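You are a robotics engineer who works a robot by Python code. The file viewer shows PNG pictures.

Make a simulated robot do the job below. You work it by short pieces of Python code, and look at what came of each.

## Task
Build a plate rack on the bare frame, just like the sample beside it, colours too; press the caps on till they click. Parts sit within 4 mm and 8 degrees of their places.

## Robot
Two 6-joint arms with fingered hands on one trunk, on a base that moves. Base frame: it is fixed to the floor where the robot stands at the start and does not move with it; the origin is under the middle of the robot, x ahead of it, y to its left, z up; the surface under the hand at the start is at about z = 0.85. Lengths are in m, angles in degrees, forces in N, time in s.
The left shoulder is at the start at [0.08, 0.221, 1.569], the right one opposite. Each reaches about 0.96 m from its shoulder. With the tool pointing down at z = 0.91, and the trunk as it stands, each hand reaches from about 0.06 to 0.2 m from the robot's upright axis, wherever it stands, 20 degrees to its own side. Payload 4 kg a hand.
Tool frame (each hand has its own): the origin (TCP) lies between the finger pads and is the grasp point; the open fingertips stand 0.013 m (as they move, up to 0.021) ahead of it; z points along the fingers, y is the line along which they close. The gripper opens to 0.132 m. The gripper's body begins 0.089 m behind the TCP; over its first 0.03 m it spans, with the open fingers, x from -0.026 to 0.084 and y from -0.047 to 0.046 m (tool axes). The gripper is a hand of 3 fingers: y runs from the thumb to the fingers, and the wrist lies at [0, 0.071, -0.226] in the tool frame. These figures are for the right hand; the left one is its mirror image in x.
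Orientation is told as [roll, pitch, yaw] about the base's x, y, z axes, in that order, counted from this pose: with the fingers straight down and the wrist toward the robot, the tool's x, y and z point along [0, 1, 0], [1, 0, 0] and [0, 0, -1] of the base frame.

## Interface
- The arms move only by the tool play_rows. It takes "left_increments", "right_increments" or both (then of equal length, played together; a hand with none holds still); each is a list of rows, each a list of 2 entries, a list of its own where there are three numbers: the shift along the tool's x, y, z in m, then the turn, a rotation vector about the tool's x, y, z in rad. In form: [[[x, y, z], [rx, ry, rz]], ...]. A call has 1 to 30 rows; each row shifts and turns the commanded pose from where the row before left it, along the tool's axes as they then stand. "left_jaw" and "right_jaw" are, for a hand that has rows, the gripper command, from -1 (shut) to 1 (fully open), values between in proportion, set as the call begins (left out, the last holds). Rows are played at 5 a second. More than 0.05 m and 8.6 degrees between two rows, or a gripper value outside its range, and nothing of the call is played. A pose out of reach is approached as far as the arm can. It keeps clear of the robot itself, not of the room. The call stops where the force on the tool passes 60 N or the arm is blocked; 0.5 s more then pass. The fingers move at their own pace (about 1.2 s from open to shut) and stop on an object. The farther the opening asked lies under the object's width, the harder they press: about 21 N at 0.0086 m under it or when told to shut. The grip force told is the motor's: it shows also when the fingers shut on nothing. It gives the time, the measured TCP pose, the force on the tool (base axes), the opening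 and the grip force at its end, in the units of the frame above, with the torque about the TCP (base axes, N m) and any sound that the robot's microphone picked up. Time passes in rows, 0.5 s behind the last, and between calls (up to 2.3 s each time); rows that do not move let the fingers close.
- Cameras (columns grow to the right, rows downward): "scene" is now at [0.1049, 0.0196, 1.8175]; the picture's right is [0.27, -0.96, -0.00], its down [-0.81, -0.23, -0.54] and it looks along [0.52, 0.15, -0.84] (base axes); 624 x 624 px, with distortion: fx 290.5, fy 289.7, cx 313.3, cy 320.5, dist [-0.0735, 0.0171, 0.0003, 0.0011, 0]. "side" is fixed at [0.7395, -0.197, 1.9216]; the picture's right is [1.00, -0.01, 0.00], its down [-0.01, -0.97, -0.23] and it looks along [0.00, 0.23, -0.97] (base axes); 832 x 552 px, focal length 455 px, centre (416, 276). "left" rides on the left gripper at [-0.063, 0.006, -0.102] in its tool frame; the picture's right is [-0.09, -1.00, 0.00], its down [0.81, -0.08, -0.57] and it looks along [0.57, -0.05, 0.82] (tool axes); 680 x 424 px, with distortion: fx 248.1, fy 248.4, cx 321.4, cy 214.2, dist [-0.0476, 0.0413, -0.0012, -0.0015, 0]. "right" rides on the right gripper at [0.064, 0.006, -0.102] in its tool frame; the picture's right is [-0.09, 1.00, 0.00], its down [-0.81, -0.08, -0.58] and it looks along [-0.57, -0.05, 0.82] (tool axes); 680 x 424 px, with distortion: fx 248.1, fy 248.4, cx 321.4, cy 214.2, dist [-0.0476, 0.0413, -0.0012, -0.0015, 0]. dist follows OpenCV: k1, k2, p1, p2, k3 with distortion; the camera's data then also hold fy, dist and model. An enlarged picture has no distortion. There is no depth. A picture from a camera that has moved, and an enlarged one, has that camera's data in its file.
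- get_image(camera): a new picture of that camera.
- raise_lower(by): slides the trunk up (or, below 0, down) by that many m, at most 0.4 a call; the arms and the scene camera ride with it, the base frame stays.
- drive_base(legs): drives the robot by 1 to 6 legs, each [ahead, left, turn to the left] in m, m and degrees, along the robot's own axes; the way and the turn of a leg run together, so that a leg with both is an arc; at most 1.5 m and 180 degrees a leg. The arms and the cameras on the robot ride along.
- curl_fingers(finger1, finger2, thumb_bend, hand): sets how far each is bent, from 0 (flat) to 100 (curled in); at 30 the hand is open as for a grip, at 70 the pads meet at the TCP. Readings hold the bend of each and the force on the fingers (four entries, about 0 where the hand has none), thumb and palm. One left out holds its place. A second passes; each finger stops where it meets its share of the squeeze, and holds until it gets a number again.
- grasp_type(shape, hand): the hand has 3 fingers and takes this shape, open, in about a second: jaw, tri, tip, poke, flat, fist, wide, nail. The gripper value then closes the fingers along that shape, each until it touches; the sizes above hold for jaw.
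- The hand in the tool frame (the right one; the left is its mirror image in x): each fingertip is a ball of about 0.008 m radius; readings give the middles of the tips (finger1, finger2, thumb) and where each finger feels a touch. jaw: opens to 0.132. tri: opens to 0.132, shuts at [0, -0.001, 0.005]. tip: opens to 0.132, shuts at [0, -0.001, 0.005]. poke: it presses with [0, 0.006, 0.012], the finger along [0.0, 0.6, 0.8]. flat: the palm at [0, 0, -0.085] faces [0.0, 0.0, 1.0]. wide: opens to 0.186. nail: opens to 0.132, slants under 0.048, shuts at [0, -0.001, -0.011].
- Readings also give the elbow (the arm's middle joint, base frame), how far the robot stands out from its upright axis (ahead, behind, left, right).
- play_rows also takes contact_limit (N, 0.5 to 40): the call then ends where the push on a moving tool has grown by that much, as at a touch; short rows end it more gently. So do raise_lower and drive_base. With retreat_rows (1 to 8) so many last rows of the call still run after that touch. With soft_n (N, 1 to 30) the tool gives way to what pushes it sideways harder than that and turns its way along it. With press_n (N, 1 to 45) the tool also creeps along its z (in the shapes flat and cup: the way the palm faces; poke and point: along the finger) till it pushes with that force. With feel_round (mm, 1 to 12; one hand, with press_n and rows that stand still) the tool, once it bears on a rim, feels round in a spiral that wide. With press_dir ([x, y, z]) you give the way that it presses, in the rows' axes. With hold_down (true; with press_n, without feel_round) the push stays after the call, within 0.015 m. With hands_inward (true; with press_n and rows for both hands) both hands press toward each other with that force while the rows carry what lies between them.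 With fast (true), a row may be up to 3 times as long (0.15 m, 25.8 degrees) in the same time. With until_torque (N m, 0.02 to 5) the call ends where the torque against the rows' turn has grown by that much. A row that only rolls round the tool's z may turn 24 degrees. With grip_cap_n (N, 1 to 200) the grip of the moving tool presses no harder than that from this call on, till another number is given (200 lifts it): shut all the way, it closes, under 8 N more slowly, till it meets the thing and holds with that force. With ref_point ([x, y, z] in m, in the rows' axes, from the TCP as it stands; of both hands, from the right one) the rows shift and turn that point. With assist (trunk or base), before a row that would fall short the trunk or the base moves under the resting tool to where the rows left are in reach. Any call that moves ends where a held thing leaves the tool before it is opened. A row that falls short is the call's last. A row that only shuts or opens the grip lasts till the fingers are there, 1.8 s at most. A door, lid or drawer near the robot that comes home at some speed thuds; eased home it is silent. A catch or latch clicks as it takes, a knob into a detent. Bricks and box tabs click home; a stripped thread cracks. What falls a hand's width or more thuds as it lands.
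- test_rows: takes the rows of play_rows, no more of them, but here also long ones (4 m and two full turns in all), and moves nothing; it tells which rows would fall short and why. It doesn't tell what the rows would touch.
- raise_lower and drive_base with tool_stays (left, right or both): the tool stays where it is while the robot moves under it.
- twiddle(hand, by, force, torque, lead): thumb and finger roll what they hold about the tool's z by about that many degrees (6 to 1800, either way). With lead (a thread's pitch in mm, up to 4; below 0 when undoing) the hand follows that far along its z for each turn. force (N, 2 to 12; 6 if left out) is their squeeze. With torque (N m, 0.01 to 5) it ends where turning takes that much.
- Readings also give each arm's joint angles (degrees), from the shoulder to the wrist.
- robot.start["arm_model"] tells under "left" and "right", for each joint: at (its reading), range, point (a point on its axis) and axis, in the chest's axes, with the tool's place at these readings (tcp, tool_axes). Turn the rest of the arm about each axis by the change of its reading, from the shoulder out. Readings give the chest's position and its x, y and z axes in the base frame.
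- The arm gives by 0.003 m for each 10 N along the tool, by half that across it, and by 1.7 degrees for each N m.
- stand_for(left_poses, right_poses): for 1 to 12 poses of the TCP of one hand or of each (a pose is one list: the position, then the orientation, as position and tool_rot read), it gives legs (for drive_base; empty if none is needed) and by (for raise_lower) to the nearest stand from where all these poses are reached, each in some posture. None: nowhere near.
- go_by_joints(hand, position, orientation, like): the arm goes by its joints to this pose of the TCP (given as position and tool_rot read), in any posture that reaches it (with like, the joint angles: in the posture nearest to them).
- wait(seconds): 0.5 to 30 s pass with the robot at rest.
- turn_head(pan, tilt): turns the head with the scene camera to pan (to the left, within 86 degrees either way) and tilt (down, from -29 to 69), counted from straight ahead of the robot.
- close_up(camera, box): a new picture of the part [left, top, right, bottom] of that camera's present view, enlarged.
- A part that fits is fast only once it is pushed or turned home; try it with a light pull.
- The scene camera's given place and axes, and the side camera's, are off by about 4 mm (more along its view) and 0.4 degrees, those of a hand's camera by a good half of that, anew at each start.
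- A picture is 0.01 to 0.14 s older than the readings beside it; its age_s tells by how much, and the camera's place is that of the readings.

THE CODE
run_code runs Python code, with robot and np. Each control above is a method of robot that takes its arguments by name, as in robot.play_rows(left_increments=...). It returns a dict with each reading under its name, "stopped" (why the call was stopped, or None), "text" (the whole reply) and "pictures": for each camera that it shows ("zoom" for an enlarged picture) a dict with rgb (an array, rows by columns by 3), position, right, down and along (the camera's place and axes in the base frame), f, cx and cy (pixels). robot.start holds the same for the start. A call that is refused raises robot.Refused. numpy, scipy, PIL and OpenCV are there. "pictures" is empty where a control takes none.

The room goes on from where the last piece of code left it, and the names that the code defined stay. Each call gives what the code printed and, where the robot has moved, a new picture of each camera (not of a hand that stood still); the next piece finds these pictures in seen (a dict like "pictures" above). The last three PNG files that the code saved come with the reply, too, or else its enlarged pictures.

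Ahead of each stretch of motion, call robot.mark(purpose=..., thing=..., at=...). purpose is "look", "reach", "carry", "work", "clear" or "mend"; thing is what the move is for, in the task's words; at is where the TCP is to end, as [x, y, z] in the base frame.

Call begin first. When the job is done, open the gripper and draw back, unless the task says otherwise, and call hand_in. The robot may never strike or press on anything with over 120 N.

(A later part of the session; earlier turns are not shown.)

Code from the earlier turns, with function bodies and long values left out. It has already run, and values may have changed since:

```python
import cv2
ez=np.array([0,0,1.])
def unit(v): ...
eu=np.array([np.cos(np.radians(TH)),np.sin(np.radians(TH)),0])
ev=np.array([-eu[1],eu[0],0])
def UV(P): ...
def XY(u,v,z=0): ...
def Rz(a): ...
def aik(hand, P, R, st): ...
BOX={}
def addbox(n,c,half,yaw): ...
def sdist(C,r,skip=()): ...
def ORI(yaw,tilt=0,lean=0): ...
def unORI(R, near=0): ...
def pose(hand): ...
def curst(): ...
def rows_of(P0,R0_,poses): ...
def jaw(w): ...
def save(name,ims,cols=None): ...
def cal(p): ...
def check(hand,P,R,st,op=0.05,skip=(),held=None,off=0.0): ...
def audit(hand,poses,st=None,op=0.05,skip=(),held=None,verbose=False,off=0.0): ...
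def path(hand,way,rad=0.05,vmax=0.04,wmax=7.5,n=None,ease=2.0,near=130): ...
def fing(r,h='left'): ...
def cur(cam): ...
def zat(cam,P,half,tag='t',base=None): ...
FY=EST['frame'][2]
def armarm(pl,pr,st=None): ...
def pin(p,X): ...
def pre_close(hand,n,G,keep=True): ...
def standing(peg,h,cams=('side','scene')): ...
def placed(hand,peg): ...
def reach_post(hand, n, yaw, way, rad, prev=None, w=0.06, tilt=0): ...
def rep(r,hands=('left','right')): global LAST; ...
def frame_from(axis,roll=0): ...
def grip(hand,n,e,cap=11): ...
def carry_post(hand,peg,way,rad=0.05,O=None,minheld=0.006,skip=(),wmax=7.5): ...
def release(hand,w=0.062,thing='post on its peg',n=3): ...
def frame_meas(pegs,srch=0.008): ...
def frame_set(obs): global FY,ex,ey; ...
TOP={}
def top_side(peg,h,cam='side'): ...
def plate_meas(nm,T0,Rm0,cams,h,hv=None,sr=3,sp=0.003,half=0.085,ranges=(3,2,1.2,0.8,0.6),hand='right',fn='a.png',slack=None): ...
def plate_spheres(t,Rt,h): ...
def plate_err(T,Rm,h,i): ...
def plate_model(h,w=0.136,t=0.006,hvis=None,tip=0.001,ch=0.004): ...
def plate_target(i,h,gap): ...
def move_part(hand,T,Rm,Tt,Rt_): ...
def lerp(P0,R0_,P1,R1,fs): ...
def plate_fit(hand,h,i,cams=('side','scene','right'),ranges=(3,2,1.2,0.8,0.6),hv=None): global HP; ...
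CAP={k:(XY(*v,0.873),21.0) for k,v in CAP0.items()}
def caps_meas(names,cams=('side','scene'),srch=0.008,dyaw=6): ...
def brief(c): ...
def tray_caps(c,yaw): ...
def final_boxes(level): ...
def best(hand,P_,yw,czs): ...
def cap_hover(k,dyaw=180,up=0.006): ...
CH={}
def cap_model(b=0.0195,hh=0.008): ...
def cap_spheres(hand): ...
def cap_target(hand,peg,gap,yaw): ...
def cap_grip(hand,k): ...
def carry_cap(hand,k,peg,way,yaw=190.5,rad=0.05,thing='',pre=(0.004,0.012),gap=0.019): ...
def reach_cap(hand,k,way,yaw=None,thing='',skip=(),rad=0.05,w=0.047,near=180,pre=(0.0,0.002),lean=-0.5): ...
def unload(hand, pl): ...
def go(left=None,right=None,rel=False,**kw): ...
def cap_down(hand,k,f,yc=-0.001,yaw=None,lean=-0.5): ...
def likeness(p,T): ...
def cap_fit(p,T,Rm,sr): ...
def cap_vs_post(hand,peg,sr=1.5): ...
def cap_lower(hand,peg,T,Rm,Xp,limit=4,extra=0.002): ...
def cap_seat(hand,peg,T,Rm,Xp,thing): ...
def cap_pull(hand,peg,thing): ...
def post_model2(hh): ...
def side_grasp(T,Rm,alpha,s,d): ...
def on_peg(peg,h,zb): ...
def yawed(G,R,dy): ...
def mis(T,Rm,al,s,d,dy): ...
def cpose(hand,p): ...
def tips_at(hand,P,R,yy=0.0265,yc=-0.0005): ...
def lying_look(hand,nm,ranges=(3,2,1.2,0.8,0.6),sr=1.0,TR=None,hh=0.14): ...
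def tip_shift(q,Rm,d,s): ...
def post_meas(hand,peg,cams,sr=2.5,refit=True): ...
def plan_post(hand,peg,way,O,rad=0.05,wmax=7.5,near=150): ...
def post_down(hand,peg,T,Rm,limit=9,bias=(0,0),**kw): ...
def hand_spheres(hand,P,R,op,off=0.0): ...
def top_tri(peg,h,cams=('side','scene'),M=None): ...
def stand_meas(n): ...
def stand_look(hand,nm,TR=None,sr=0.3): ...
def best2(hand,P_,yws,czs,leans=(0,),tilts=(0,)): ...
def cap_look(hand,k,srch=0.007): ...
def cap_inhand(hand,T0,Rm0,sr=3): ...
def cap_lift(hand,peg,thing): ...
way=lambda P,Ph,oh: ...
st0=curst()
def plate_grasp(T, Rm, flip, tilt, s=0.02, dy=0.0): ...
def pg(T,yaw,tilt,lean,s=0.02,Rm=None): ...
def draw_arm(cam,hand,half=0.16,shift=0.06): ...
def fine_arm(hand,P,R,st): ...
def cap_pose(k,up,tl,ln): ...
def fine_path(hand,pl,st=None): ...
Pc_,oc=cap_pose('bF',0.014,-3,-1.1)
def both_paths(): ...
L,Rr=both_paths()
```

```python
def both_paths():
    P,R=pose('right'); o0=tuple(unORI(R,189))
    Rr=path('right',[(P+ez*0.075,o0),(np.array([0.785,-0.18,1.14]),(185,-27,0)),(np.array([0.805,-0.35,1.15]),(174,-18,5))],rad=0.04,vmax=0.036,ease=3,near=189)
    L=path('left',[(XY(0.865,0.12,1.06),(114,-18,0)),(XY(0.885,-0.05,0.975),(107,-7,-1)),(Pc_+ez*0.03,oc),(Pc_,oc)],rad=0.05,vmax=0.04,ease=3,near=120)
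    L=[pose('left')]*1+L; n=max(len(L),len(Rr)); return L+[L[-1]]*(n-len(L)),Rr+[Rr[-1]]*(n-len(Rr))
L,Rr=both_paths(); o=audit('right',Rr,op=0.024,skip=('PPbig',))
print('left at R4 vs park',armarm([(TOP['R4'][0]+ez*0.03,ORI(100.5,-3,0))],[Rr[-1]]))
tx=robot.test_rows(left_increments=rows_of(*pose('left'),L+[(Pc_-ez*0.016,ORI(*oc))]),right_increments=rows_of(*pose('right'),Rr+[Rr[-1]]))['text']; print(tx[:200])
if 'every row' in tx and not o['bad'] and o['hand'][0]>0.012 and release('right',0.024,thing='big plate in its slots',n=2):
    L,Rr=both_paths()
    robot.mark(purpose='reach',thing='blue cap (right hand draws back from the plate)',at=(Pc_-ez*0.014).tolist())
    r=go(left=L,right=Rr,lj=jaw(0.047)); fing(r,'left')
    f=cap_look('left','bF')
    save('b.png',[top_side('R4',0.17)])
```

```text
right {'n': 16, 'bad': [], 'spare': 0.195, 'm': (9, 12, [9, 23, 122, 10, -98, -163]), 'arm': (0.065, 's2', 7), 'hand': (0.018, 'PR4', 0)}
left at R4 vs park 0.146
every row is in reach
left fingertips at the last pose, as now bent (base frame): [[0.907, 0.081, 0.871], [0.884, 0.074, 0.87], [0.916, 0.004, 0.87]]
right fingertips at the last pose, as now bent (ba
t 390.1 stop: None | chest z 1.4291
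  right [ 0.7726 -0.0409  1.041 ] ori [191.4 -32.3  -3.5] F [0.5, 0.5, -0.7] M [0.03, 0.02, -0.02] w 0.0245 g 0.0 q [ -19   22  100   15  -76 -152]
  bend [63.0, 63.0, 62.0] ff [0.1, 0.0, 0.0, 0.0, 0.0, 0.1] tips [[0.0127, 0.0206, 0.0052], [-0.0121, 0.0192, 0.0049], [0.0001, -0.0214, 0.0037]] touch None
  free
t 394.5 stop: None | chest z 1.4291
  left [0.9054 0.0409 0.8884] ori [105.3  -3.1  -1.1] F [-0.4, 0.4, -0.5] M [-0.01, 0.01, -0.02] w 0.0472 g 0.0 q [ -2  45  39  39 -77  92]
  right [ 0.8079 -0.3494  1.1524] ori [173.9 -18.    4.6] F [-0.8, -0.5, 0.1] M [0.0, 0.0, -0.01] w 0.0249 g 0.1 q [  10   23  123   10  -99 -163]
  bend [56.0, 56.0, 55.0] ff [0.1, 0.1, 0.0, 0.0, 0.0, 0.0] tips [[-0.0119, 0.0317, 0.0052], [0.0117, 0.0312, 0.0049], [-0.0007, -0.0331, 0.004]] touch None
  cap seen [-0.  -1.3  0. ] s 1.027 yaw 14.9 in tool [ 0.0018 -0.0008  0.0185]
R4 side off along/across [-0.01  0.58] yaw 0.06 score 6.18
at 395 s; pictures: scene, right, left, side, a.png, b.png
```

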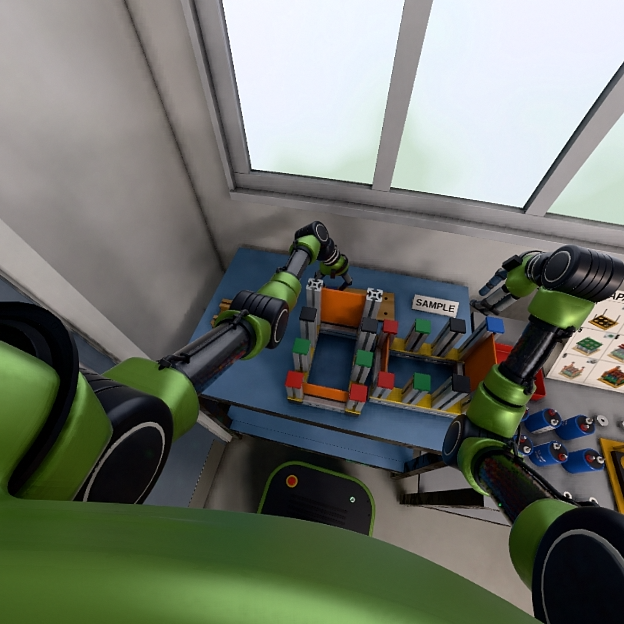

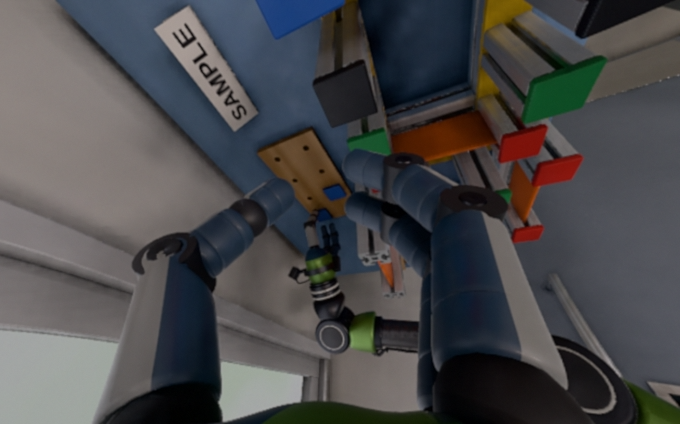

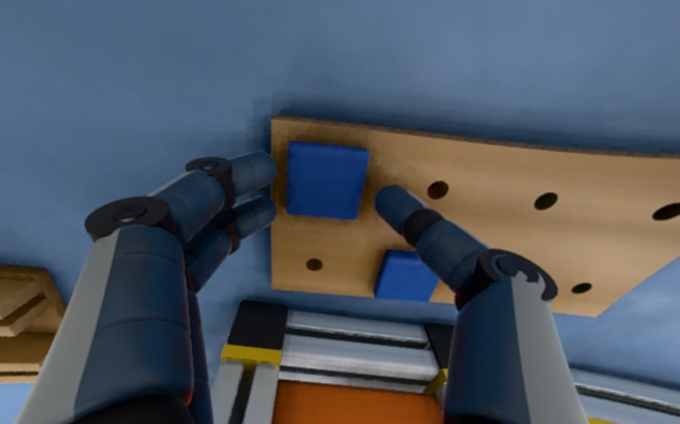

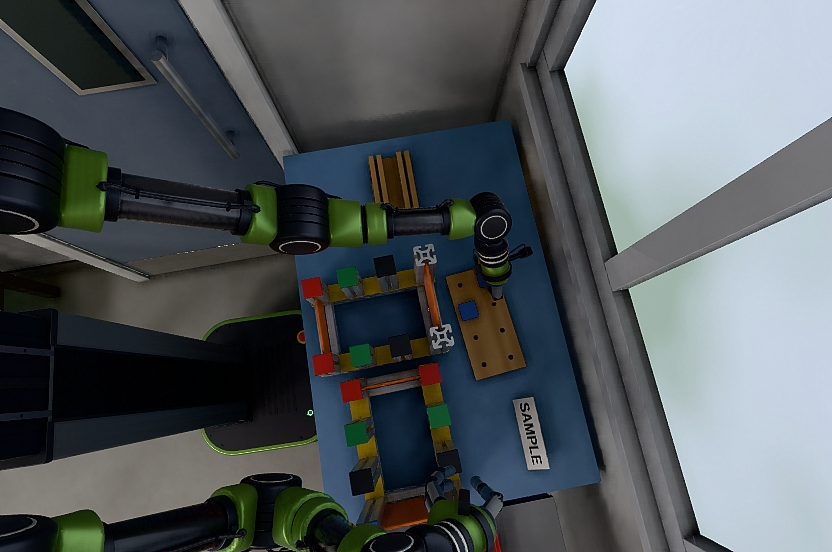

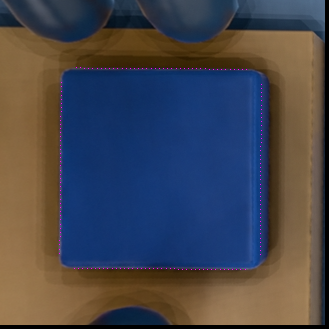

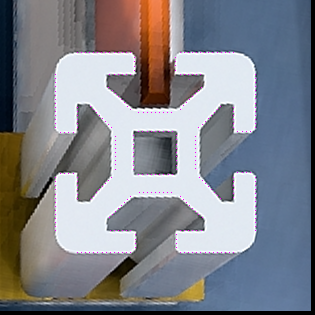

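```python
def cap_down2(hand,k,tl,ln,yc=-0.0008):
    X,yw=CAP[k]; p=cal(zat(hand,X,0.04)); Pc,R=cpose(hand,p); P=pose(hand)[0]
    T,Rm,ims=cap_fit(p,X,Rz(yw),0.3); save('a.png',ims); T=p['position']+(T-p['position'])*(X[2]-p['position'][2])/(T[2]-p['position'][2]) if abs(T[2]-X[2])>0.003 else T
    yw=np.degrees(np.arctan2(Rm[1,0],Rm[0,0])); R1=ORI(yw+90,tl,ln); d=T-R1@np.array([0,yc,0.0045])-Pc; zt=Pc[2]-X[2]-0.0045; d[2]=0
    print('  cap',T,'yaw %.1f'%yw,'shift',np.round(d*1e3,1),'down %.1f'%(zt*1e3)); CAP[k]=(np.r_[T[:2],X[2]],yw)
    if np.abs(d).max()>0.004: raise SystemExit
    r=go(**{hand:[(P+d-ez*s,R1) for s in (zt*0.15,zt*0.45,zt*0.78,zt,zt+0.002)]},contact_limit=9); fing(r,hand); dn=(P-pose(hand)[0])[2]; print('  down %.1f of %.1f'%(dn*1e3,zt*1e3))
    if dn<zt-0.003: print('STOPPED HIGH'); raise SystemExit
cap_down2('left','bF',-2.5,-1.1)
cap_grip('left','bF')
```

```text
fit n [128] median mm 0.05 shifts [[-0.0, -0.0, -0.0]]
  fit n [128] median mm 0.07 shifts [[0.0, 0.0, 0.0]]
  cap [0.906  0.0398 0.874 ] yaw 14.9 shift [-1.1 -0.1  0. ] down 14.1
t 396.2 stop: None | chest z 1.4289
  left [0.904  0.0404 0.8781] ori [104.6  -2.6  -0.6] F [-1.5, -1.0, 9.2] M [-0.31, 0.0, -0.06] w 0.0466 g 0.2 q [ -2  47  33  40 -74  89]
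  bend [56.0, 56.0, 56.0] ff [0.0, 0.0, 0.1, 0.0, 8.2, 0.0] tips [[-0.0119, 0.0317, 0.0052], [0.0117, 0.0312, 0.0049], [-0.0002, -0.032, 0.0034]] touch [None, None, [0.0057, -0.035, 0.0141]]
  down 10.3 of 14.1
STOPPED HIGH
Traceback (most recent call last):
  File "code225", line 9, in <module>
    cap_down2('left','bF',-2.5,-1.1)
    ~~~~~~~~~^^^^^^^^^^^^^^^^^^^^^^^
  File "code225", line 8, in cap_down2
    if dn<zt-0.003: print('STOPPED HIGH'); raise SystemExit
                                           ^^^^^^^^^^^^^^^^
SystemExit
at 396 s; pictures: scene, left, side, a.png
```

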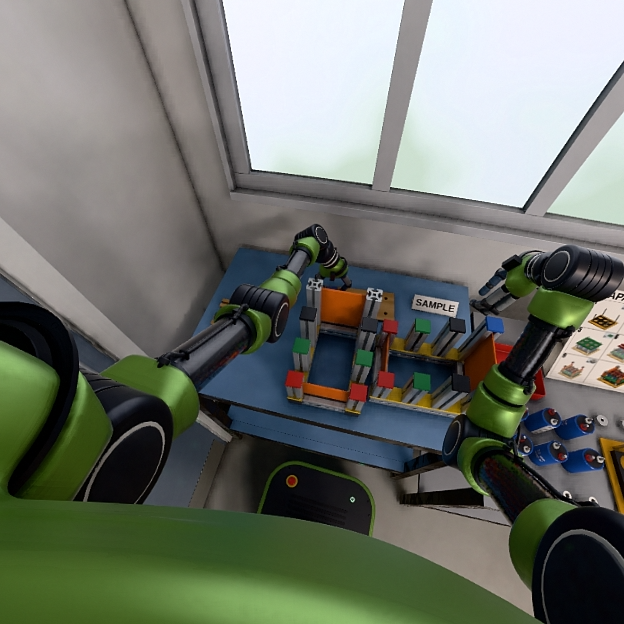

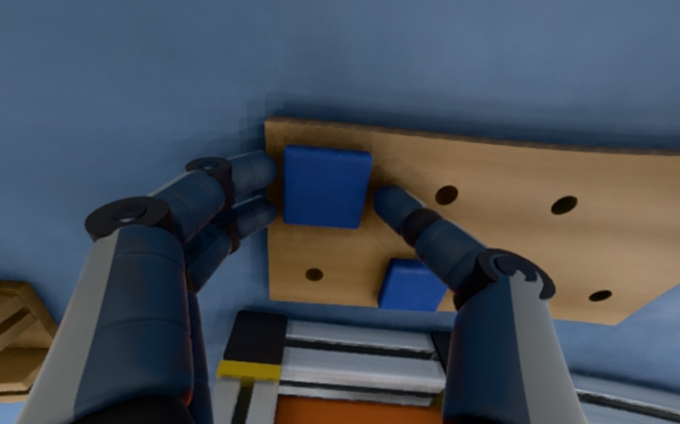

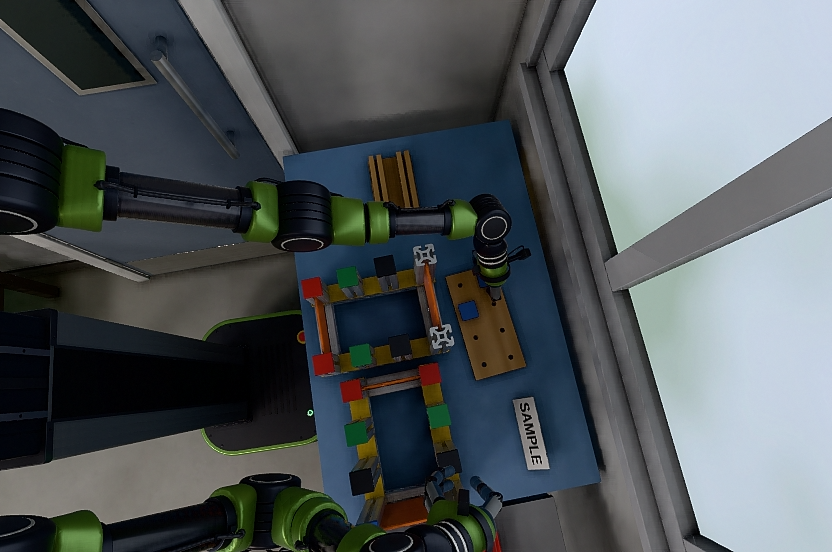

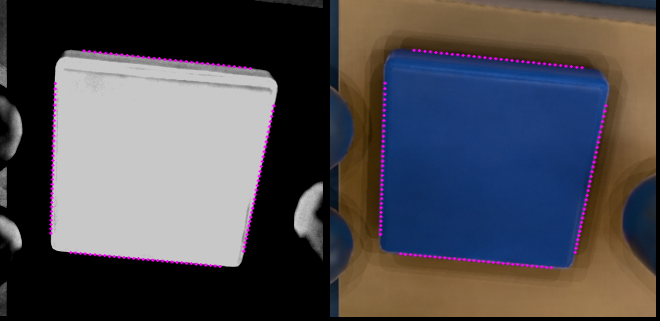

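```python
X,yw=CAP['bF']; cap_inhand('left',X,Rz(yw),sr=0.5)
if CH['left'][0][2]<0.0058 and abs(CH['left'][0][0])<0.003:
    cap_grip('left','bF')
```

```text
fit n [128] median mm 0.07 shifts [[0.0, 0.0, 0.0]]
  fit n [128] median mm 0.09 shifts [[0.0, 0.0, 0.0]]
  cap in tool [-0.0005 -0.0003  0.0062] tilt [-0.1 -0. ] yaw 15.0
at 396 s; pictures: a.png
```

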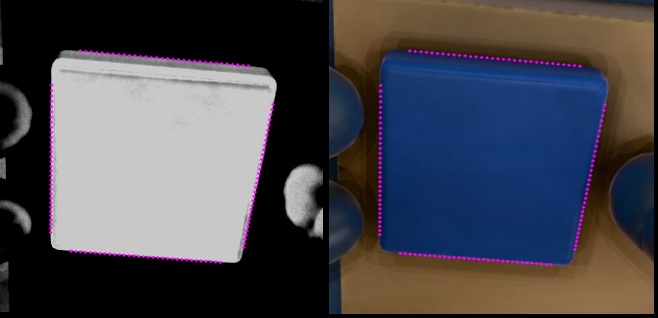

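```python
cap_grip('left','bF')
```

```text
t 397.5 stop: None | chest z 1.4298
  left [0.9035 0.0418 0.8796] ori [105.   -2.5  -1. ] F [0.6, -0.7, 2.9] M [-0.07, 0.02, -0.02] w 0.0364 g 9.7 q [ -2  46  35  40 -75  90]
  bend [60.0, 59.0, 59.0] ff [5.6, 3.7, 0.1, 0.0, 10.4, 0.1] tips [[-0.0116, 0.0251, 0.0052], [0.0115, 0.0264, 0.0045], [0.0001, -0.0253, 0.004]] touch [[-0.0105, 0.0193, 0.0067], [0.0122, 0.0215, 0.0063], [0.0013, -0.0202, 0.0064]]
  fit n [103] median mm 0.05 shifts [[-0.0, -0.0, -0.0]]
  fit n [96] median mm 0.03 shifts [[0.0, 0.0, 0.0]]
  cap in tool [ 0.0001 -0.0008  0.0066] tilt [-0.2 -0. ] yaw 12.1
at 398 s; pictures: scene, left, side, a.png
```

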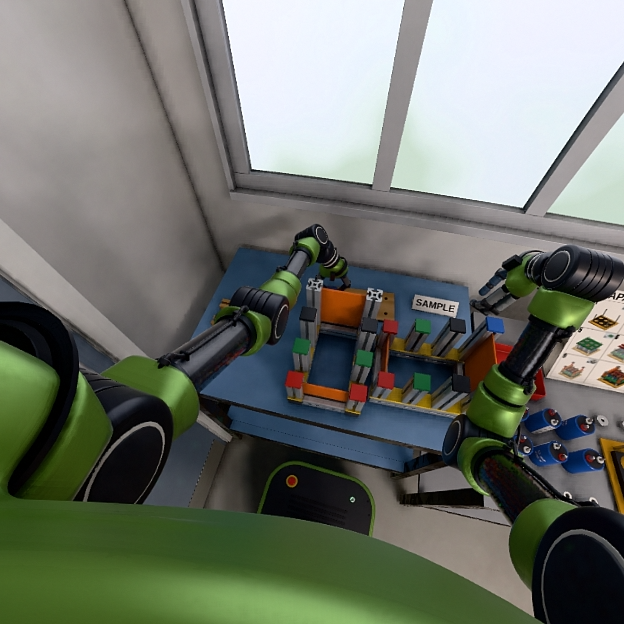

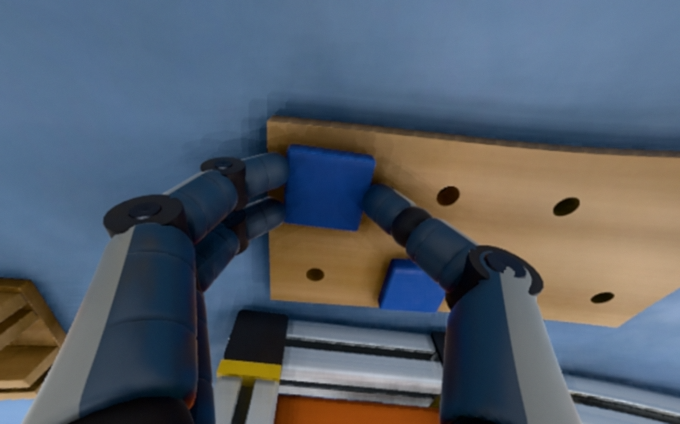

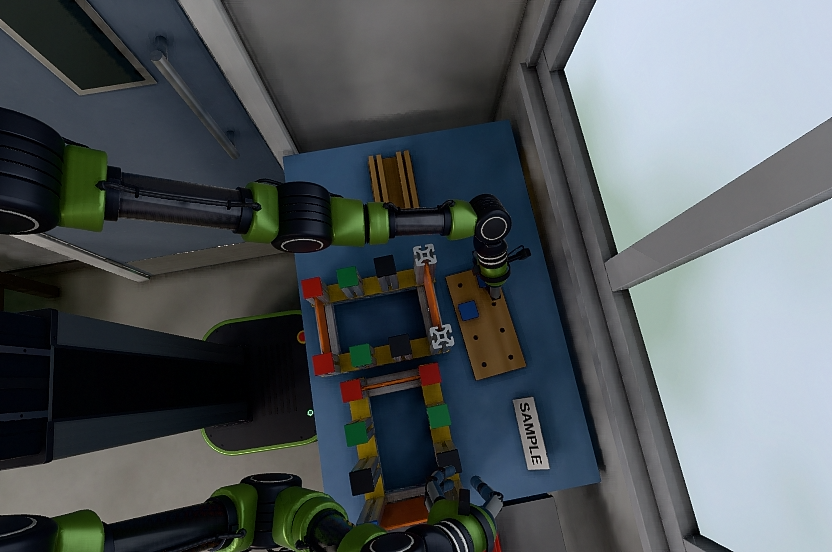

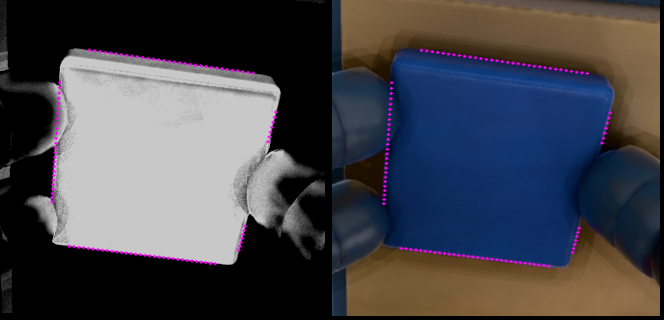

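```python
cap_lift('left','R4','blue')
```

```text
t 398.6 stop: None | chest z 1.4298
  left [0.9036 0.0421 0.887 ] ori [104.8  -2.6  -1. ] F [-0.2, -0.2, 0.4] M [0.0, -0.01, 0.03] w 0.0364 g 9.9 q [ -2  45  38  39 -77  92]
  bend [60.0, 59.0, 59.0] ff [5.1, 3.6, 0.0, 0.1, 8.5, 0.0] tips [[-0.0116, 0.0251, 0.0052], [0.0115, 0.0264, 0.0045], [0.0001, -0.0253, 0.004]] touch [[-0.0108, 0.0191, 0.0074], [0.012, 0.0214, 0.0056], [-0.0002, -0.0196, 0.0059]]
  fit n [97] median mm 0.03 shifts [[-0.0, -0.0, -0.0]]
  fit n [95] median mm 0.02 shifts [[0.0, 0.0, 0.0]]
  cap in tool [ 0.0002 -0.0009  0.0065] tilt [-0.9 -0.4] yaw 12.3
at 399 s; pictures: scene, left, side, a.png
```

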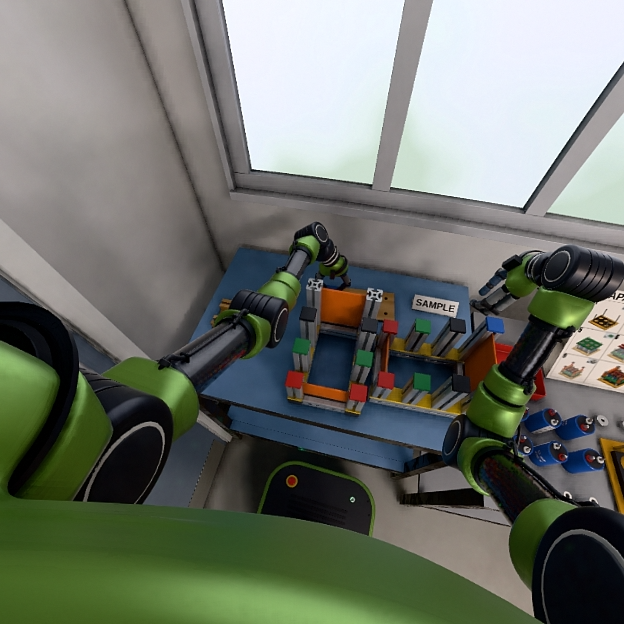

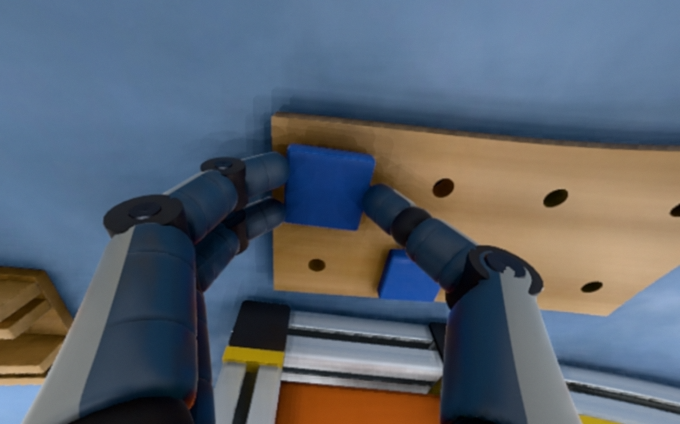

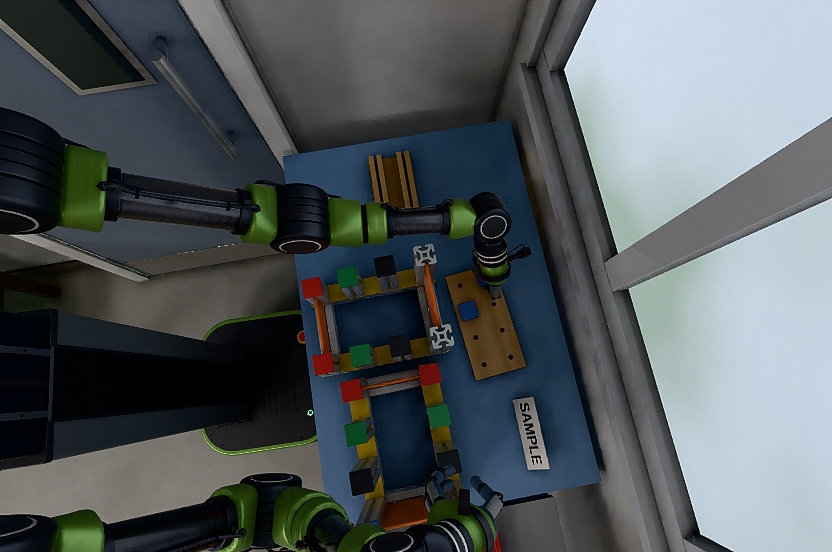

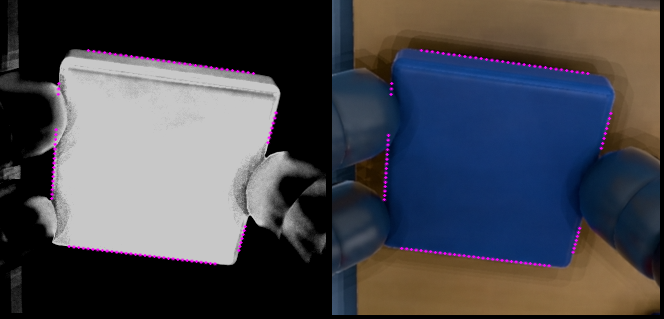

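```python
def carry_cap2(hand,k,peg,way,gap=0.02,mmin=3):
    BOX.pop('cap'+k,None); Ph,Rh=cap_target(hand,peg,gap,100.5); oh=tuple(unORI(Rh,100)); P,R=pose(hand); o0=tuple(unORI(R,100))
    pl=path(hand,way(P,o0,Ph,oh)+[(Ph,oh)],rad=0.04,vmax=0.036,ease=3,near=100)
    o=audit(hand,pl[1:],op=0.038,held=cap_spheres(hand)); fa=fine_path(hand,pl); aa=armarm(pl,[pose('right')]); print('  armarm',aa,Ph,np.round(oh,1))
    return pl,Ph,(not o['bad'] and o['hand'][0]>0.008 and o['held'][0]>0.003 and fa>0.008 and aa>0.03 and o['m'][0]>=mmin)
pl,Ph,ok=carry_cap2('left','bF','R4',lambda P,o0,Ph,oh:[(P+ez*0.05,o0),(XY(0.85,-0.19,1.05),oh),(Ph+eu*0.05+ev*0.012+ez*0.012,oh)])
for p_,r_ in pl: print(UV(p_),brief(check('left',p_,r_,curst(),0.038)))
if ok:
    robot.mark(purpose='carry',thing='blue cap to its post',at=(Ph-ez*0.02).tolist())
    r=go(left=pl); fing(r,'left'); res_=cap_vs_post('left','R4')
```

```text
left {'n': 12, 'bad': [], 'spare': 0.022, 'm': (8, 10, [-18, 35, 95, 37, -107, 131]), 'arm': (0.042, 'PL4', 0), 'hand': (0.022, 'PR4', 11), 'held': (0.005, 'PR4', 11)}
  fine arm ((0.034, 'PL4'), 0)
  armarm 0.146 [ 0.7861 -0.1144  1.1065] [103.   -1.6  -0.9]
[ 0.8992 -0.0982  0.8925] (34, 0.015, [-2, 47, 36, 39, -76, 91], (0.033, 'PL4'), (0.014, 'tray'))
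[ 0.8989 -0.0988  0.9089] (36, 0.022, [-2, 46, 41, 39, -79, 94], (0.042, 'PL4'), (0.03, 'tray'))
[ 0.8958 -0.1046  0.9355] (32, 0.035, [-3, 44, 48, 38, -83, 98], (0.056, 'PL4'), (0.051, 'sill'))
[ 0.8877 -0.1198  0.9634] (28, 0.051, [-4, 43, 56, 38, -87, 102], (0.071, 'PL4'), (0.038, 'sill'))
[ 0.8772 -0.1394  0.9877] (24, 0.066, [-6, 41, 62, 37, -91, 107], (0.082, 'PL4'), (0.04, 'sill'))
[ 0.8666 -0.159   1.0119] (22, 0.08, [-8, 41, 67, 37, -93, 111], (0.088, 'PL2'), (0.049, 'sill'))
[ 0.8556 -0.1781  1.0363] (19, 0.092, [-10, 41, 71, 37, -96, 115], (0.087, 'PL2'), (0.06, 'sill'))
[ 0.8425 -0.1945  1.0617] (16, 0.107, [-12, 41, 75, 37, -99, 119], (0.087, 'PL2'), (0.056, 'PR4'))
[ 0.8273 -0.208   1.0876] (13, 0.124, [-13, 41, 80, 37, -102, 123], (0.087, 'PL2'), (0.041, 'PR4'))
[ 0.8052 -0.2207  1.1077] (10, 0.145, [-15, 40, 86, 37, -105, 127], (0.086, 'PL2'), (0.031, 'PR4'))
[ 0.7798 -0.2295  1.1109] (9, 0.167, [-17, 37, 92, 37, -106, 130], (0.082, 'PL2'), (0.026, 'PR4'))
[ 0.7641 -0.2334  1.1077] (8, 0.179, [-18, 35, 95, 37, -107, 131], (0.08, 'PL1'), (0.023, 'PR4'))
[ 0.7589 -0.2347  1.1065] (8, 0.184, [-18, 34, 96, 36, -107, 131], (0.078, 'PL1'), (0.022, 'PR4'))
t 402.4 stop: None | chest z 1.4298
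  left [ 0.7854 -0.1183  1.107 ] ori [103.5  -1.6  -0.9] F [0.5, -0.3, 0.2] M [-0.01, 0.01, -0.03] w 0.0363 g 9.9 q [ -18   34   97   36 -107  132]
  bend [60.0, 59.0, 59.0] ff [4.6, 3.5, 0.0, 0.0, 8.0, 0.1] tips [[-0.0116, 0.0251, 0.0052], [0.0126, 0.0263, 0.005], [0.0001, -0.0253, 0.004]] touch [[-0.0107, 0.0186, 0.0064], [0.0119, 0.0215, 0.0058], [0.0, -0.0201, 0.0067]]
  fit n [94] median mm 0.05 shifts [[-0.0, 0.0, -0.0]]
  fit n [96] median mm 0.05 shifts [[0.0, 0.0, 0.0]]
  fit n [202] median mm 0.04 shifts [[0.0, -0.0, 0.0]]
  post seen [ 0.8 -1.2  0.3] | stub off along/across [ 0.08 -2.04] gap 23.1 rot [-0.2  0.4  0.4] in tool [ 0.0002 -0.0006  0.0057]
at 402 s; pictures: scene, left, side, a.png
```

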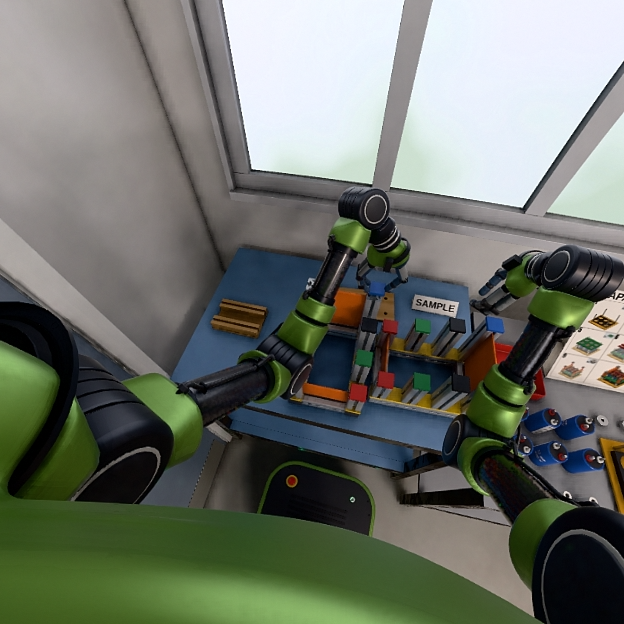

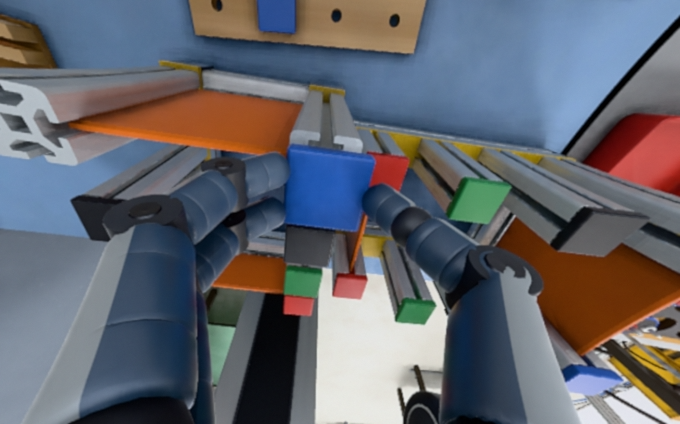

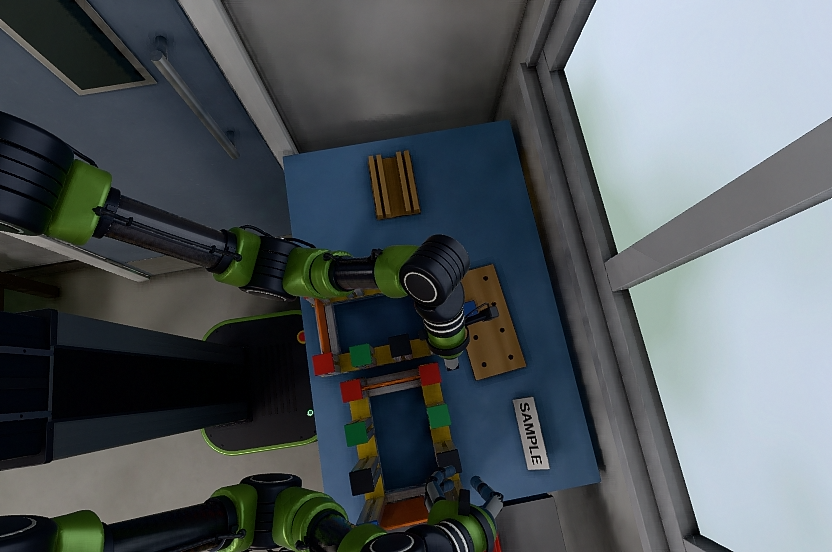

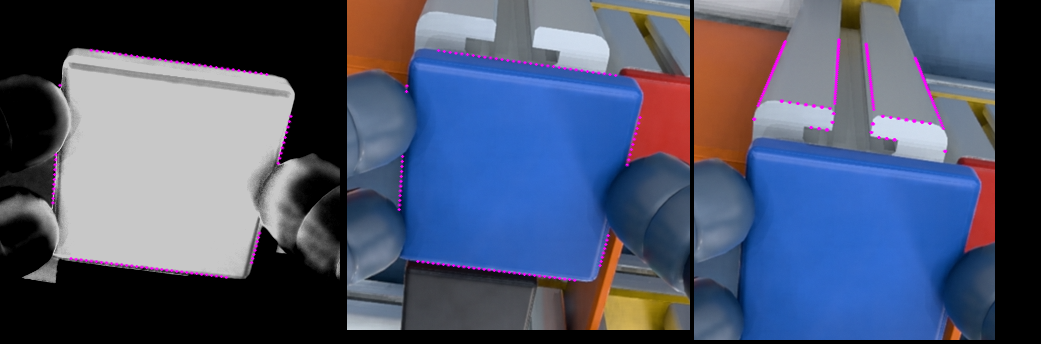

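```python
T,Rm,Xp=res_; R=pose('left')[1]; T=T+R@np.array([0,-0.0003,0.0008]); print(T,Xp,TOP['R4'])
cap_seat('left','R4',T,Rm,Xp,'blue')
```

```text
[ 0.7877 -0.1186  1.1025] [ 0.787  -0.1164  1.0722] (array([ 0.7862, -0.1152,  1.0719]), np.float64(10.54812982438746))
t 404.6 stop: None | chest z 1.4273
  left [ 0.7853 -0.1148  1.0866] ori [103.2  -2.1  -1.1] F [-0.7, -0.8, 3.8] M [-0.02, -0.02, 0.02] w 0.0352 g 10.6 q [ -18   32   96   36 -105  130]
  extra {'heard': 'snap'}
  bend [60.0, 59.0, 59.0] ff [6.1, 3.7, 0.0, 0.1, 9.7, 0.0] tips [[-0.0116, 0.0251, 0.0052], [0.0126, 0.0263, 0.005], [0.0001, -0.0253, 0.004]] touch [[-0.0109, 0.0186, 0.0075], [0.0119, 0.0199, 0.0058], [0.0004, -0.0202, 0.006]]
  down 20.4 of 22.3
t 405.6 stop: None | chest z 1.4282
  left [ 0.7863 -0.114   1.0851] ori [103.1  -2.3  -1. ] F [-2.3, -0.3, 14.0] M [0.02, -0.03, -0.01] w 0.0357 g 12.0 q [ -18   32   96   36 -105  130]
  bend [60.0, 59.0, 59.0] ff [8.3, 5.5, 0.1, 0.0, 13.2, 0.0] tips [[-0.0116, 0.0251, 0.0052], [0.0126, 0.0263, 0.005], [0.0001, -0.0253, 0.004]] touch [[-0.0114, 0.0188, 0.0055], [0.0124, 0.0195, 0.0046], [-0.0004, -0.0198, 0.0036]]
t 406.6 stop: None | chest z 1.428
  left [ 0.7877 -0.1136  1.0894] ori [103.1  -2.1  -1.1] F [-1.5, -0.7, 3.9] M [0.05, -0.02, -0.01] w 0.0341 g 5.9 q [ -18   32   97   36 -106  130]
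t 407.5 stop: None | chest z 1.4291
  left [ 0.7866 -0.1143  1.0905] ori [102.9  -2.3  -0.9] F [-1.5, 0.0, 10.8] M [-0.01, 0.03, -0.02] w 0.031 g 9.7 q [ -18   32   96   36 -105  130]
at 407 s; pictures: scene, left, side, b.png
```

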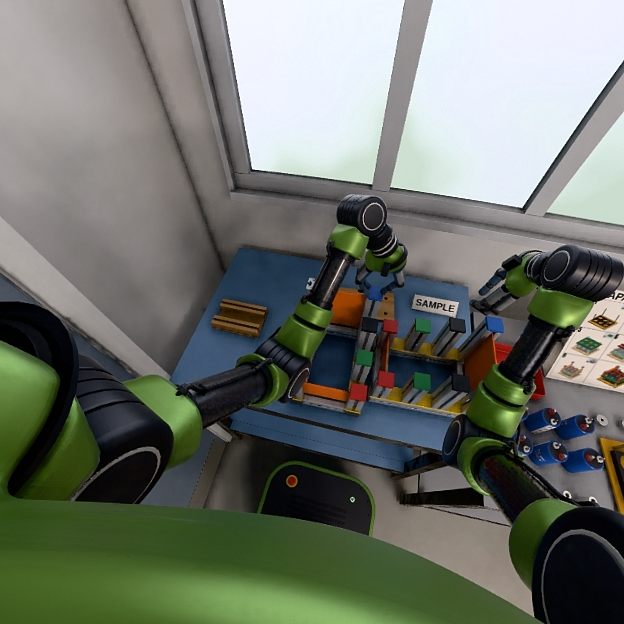

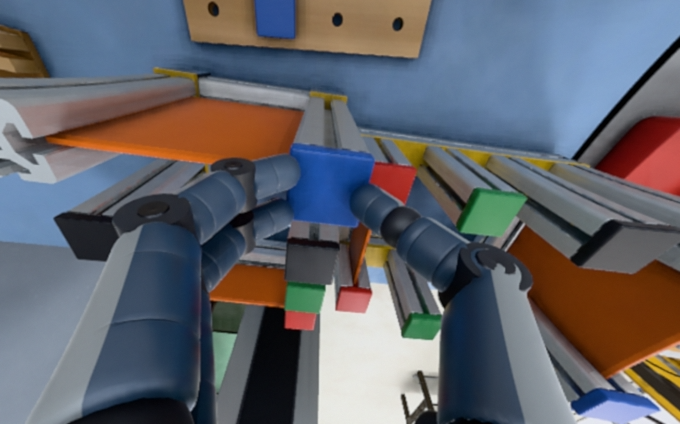

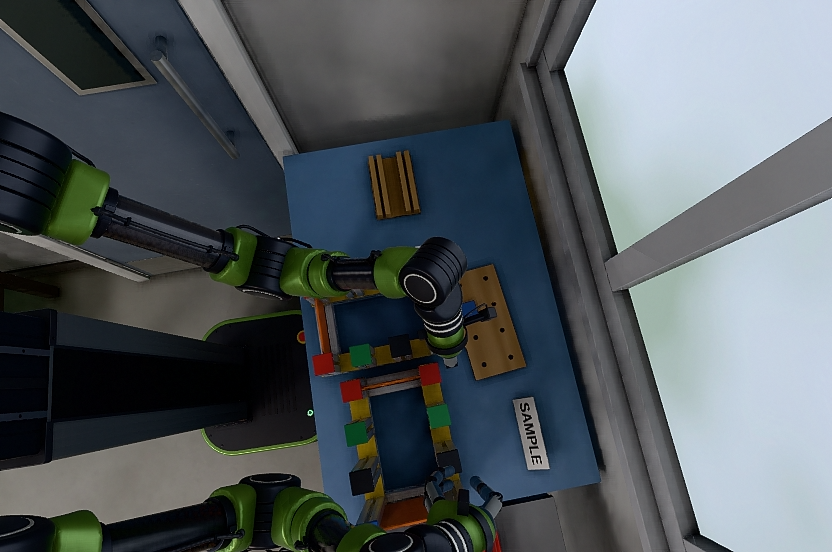

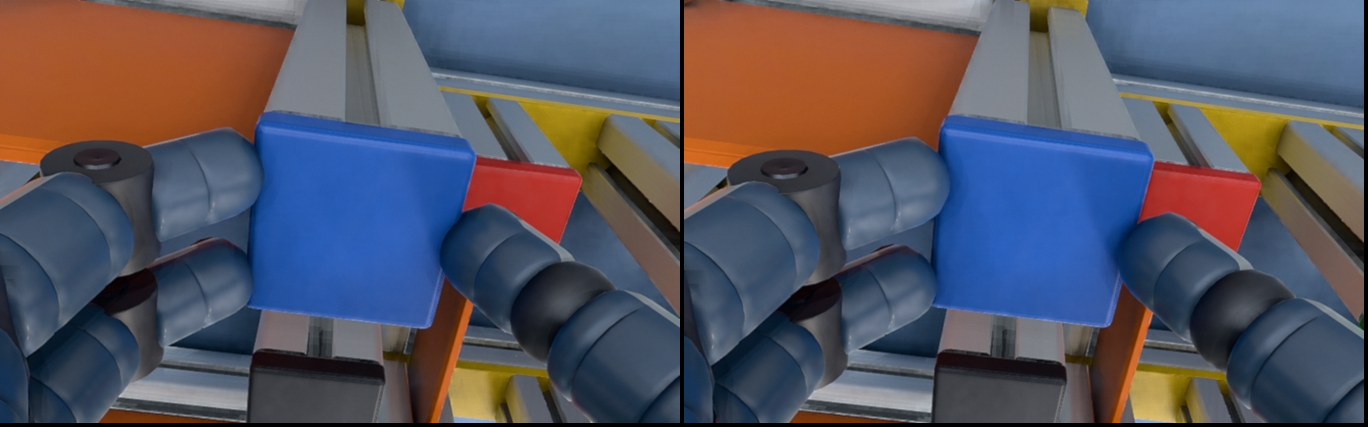

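```python
X,yw=CAP['bN']
for cz in (1.475,1.485,1.495):
    st=st0[:3]+(cz,)
    print(cz,[(tl,)+(lambda f:(None,) if f is None else (f[0],f[1],float(f[2])))(fine_arm('left',X+ez*0.005,ORI(yw+90,tl,-1.3),st)) for tl in (0,1,2,2.5)])
for cz in (1.485,1.51,1.53,1.55):
    st=st0[:3]+(cz,); print(cz,[[check('left',TOP['L4'][0]+ez*z_,ORI(101.5,tl,-1.2),st)['m'] for z_ in (0.013,0.035,0.045)] for tl in (0,1,2)])
```

```text
1.475 [(0, (0.007, 'PL4'), 35, 0.017), (1, (0.01, 'PL4'), 33, 0.014), (2, (0.013, 'PL4'), 30, 0.011), (2.5, (0.014, 'PL4'), 28, 0.009)]
1.485 [(0, (0.01, 'PL4'), 31, 0.012), (1, (0.012, 'PL4'), 28, 0.009), (2, (0.015, 'PL4'), 24, 0.006), (2.5, (0.017, 'PL4'), 22, 0.004)]
1.495 [(0, (0.014, 'PL4'), 26, 0.007), (1, (0.016, 'PL4'), 21, 0.003), (2, (0.022, 'PL4'), 13, 0.0), (2.5, None)]
1.485 [[3, 1, 0], [3, 0, -1], [2, 0, -1]]
1.51 [[6, 3, 2], [5, 3, 2], [5, 3, 1]]
1.53 [[8, 6, 5], [8, 5, 4], [7, 5, 4]]
1.55 [[10, 8, 7], [10, 7, 6], [9, 7, 6]]
at 407 s; pictures: none, as the robot has not moved
```

```python
P,R=pose('left'); robot.mark(purpose='clear',thing='blue cap on the far right post',at=(P+ez*0.06).tolist())
r=go(left=[(P,R)]*2,rel=True,lj=jaw(0.047),grip_cap_n=200); fing(r,'left')
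if max(r['left_finger forces'])<0.8:
    r=rep(robot.raise_lower(by=1.489-r['chest position'][2]))
    Pc_,oc=cap_pose('bN',0.016,0.5,-1.3); P,R=pose('left'); o0=tuple(unORI(R,100))
    pl=path('left',[(XY(0.845,-0.20,1.12),(104.5,-1,-1.2)),(Pc_+ez*0.09+eu*0.004,oc),(Pc_,oc)],rad=0.05,vmax=0.04,ease=3,near=100)
    audit('left',pl,op=0.047,skip=('capbN',)); fine_path('left',pl); fine_path('left',[(Pc_-ez*0.016,ORI(*oc))])
    for p_,r_ in pl: print(UV(p_),brief(check('left',p_,r_,curst(),0.047)))
    print(robot.test_rows(left_increments=rows_of(*pose('left'),pl+[(Pc_-ez*0.018,ORI(*oc))]))['text'])
    save('b.png',[top_side('L4',0.17)])
```

```text
t 408.5 stop: None | chest z 1.4288
  left [ 0.7866 -0.1143  1.0906] ori [103.   -2.   -1.2] F [0.3, 1.4, 1.2] M [-0.01, -0.01, 0.02] w 0.0496 g 0.1 q [ -18   33   97   36 -106  130]
  bend [56.0, 56.0, 54.0] ff [0.0, 0.1, 0.0, 0.1, 0.0, 0.1] tips [[-0.0122, 0.0322, 0.0041], [0.0121, 0.0322, 0.0045], [0.0005, -0.035, 0.0049]] touch None
t 409.8 stop: None | chest z 1.4887
  left [ 0.7848 -0.1154  1.1515] ori [103.1  -2.   -1.2] F [-0.1, 0.2, -0.1] M [0.03, -0.01, -0.01] w 0.0472 g 0.0 q [ -18   32   96   36 -106  130]
  right [ 0.8065 -0.3498  1.2129] ori [174.  -17.9   4.7] F [-0.1, 1.4, -1.1] M [0.01, 0.01, 0.04] w 0.0249 g 0.0 q [  10   23  123   10  -99 -163]
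left {'n': 11, 'bad': [], 'spare': 0.017, 'm': (10, 0, [-18, 33, 94, 36, -105, 130]), 'arm': (0.022, 'PL4', 10), 'hand': (0.014, 'tray', 10)}
  fine arm ((0.023, 'PL4'), 10)
  fine arm ((0.012, 'PL4'), 0)
[ 0.7633 -0.2331  1.1494] (10, 0.178, [-18, 33, 94, 36, -105, 130], (0.128, 'PL2'), (0.056, 'PR4'))
[ 0.7808 -0.226   1.1431] (11, 0.162, [-17, 35, 91, 36, -104, 128], (0.13, 'PL2'), (0.05, 'PR4'))
[ 0.8097 -0.2142  1.1321] (14, 0.135, [-15, 38, 84, 36, -101, 124], (0.134, 'PL2'), (0.049, 'PR4'))
[ 0.8369 -0.2001  1.1075] (18, 0.106, [-12, 40, 75, 36, -97, 120], (0.14, 'PL2'), (0.057, 'PR4'))
[ 0.8463 -0.1894  1.0708] (22, 0.089, [-11, 39, 70, 36, -93, 116], (0.138, 'PL2'), (0.062, 'PR4'))
[ 0.8474 -0.1811  1.0319] (26, 0.075, [-10, 38, 65, 36, -89, 112], (0.129, 'PL4'), (0.058, 'PL4'))
[ 0.8479 -0.1744  0.9927] (30, 0.06, [-10, 38, 59, 37, -85, 109], (0.102, 'PL4'), (0.045, 'PR4'))
[ 0.8472 -0.1711  0.9531] (35, 0.044, [-9, 38, 52, 37, -80, 104], (0.07, 'PL4'), (0.04, 'PR4'))
[ 0.8459 -0.1707  0.92  ] (40, 0.029, [-9, 39, 45, 38, -75, 100], (0.043, 'PL4'), (0.034, 'capbN'))
[ 0.845  -0.1707  0.9001] (37, 0.02, [-9, 40, 39, 39, -71, 97], (0.027, 'PL4'), (0.016, 'capbN'))
[ 0.8447 -0.1707  0.8935] (35, 0.017, [-9, 41, 37, 40, -70, 96], (0.022, 'PL4'), (0.01, 'capbN'))
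every row is in reach
left fingertips at the last pose, as now bent (base frame): [[0.866, -0.004, 0.871], [0.842, -0.01, 0.871], [0.871, -0.069, 0.87]]
L4 side off along/across [-3.56  1.16] yaw -4.90 score 0.33
at 410 s; pictures: scene, right, left, side, b.png
```

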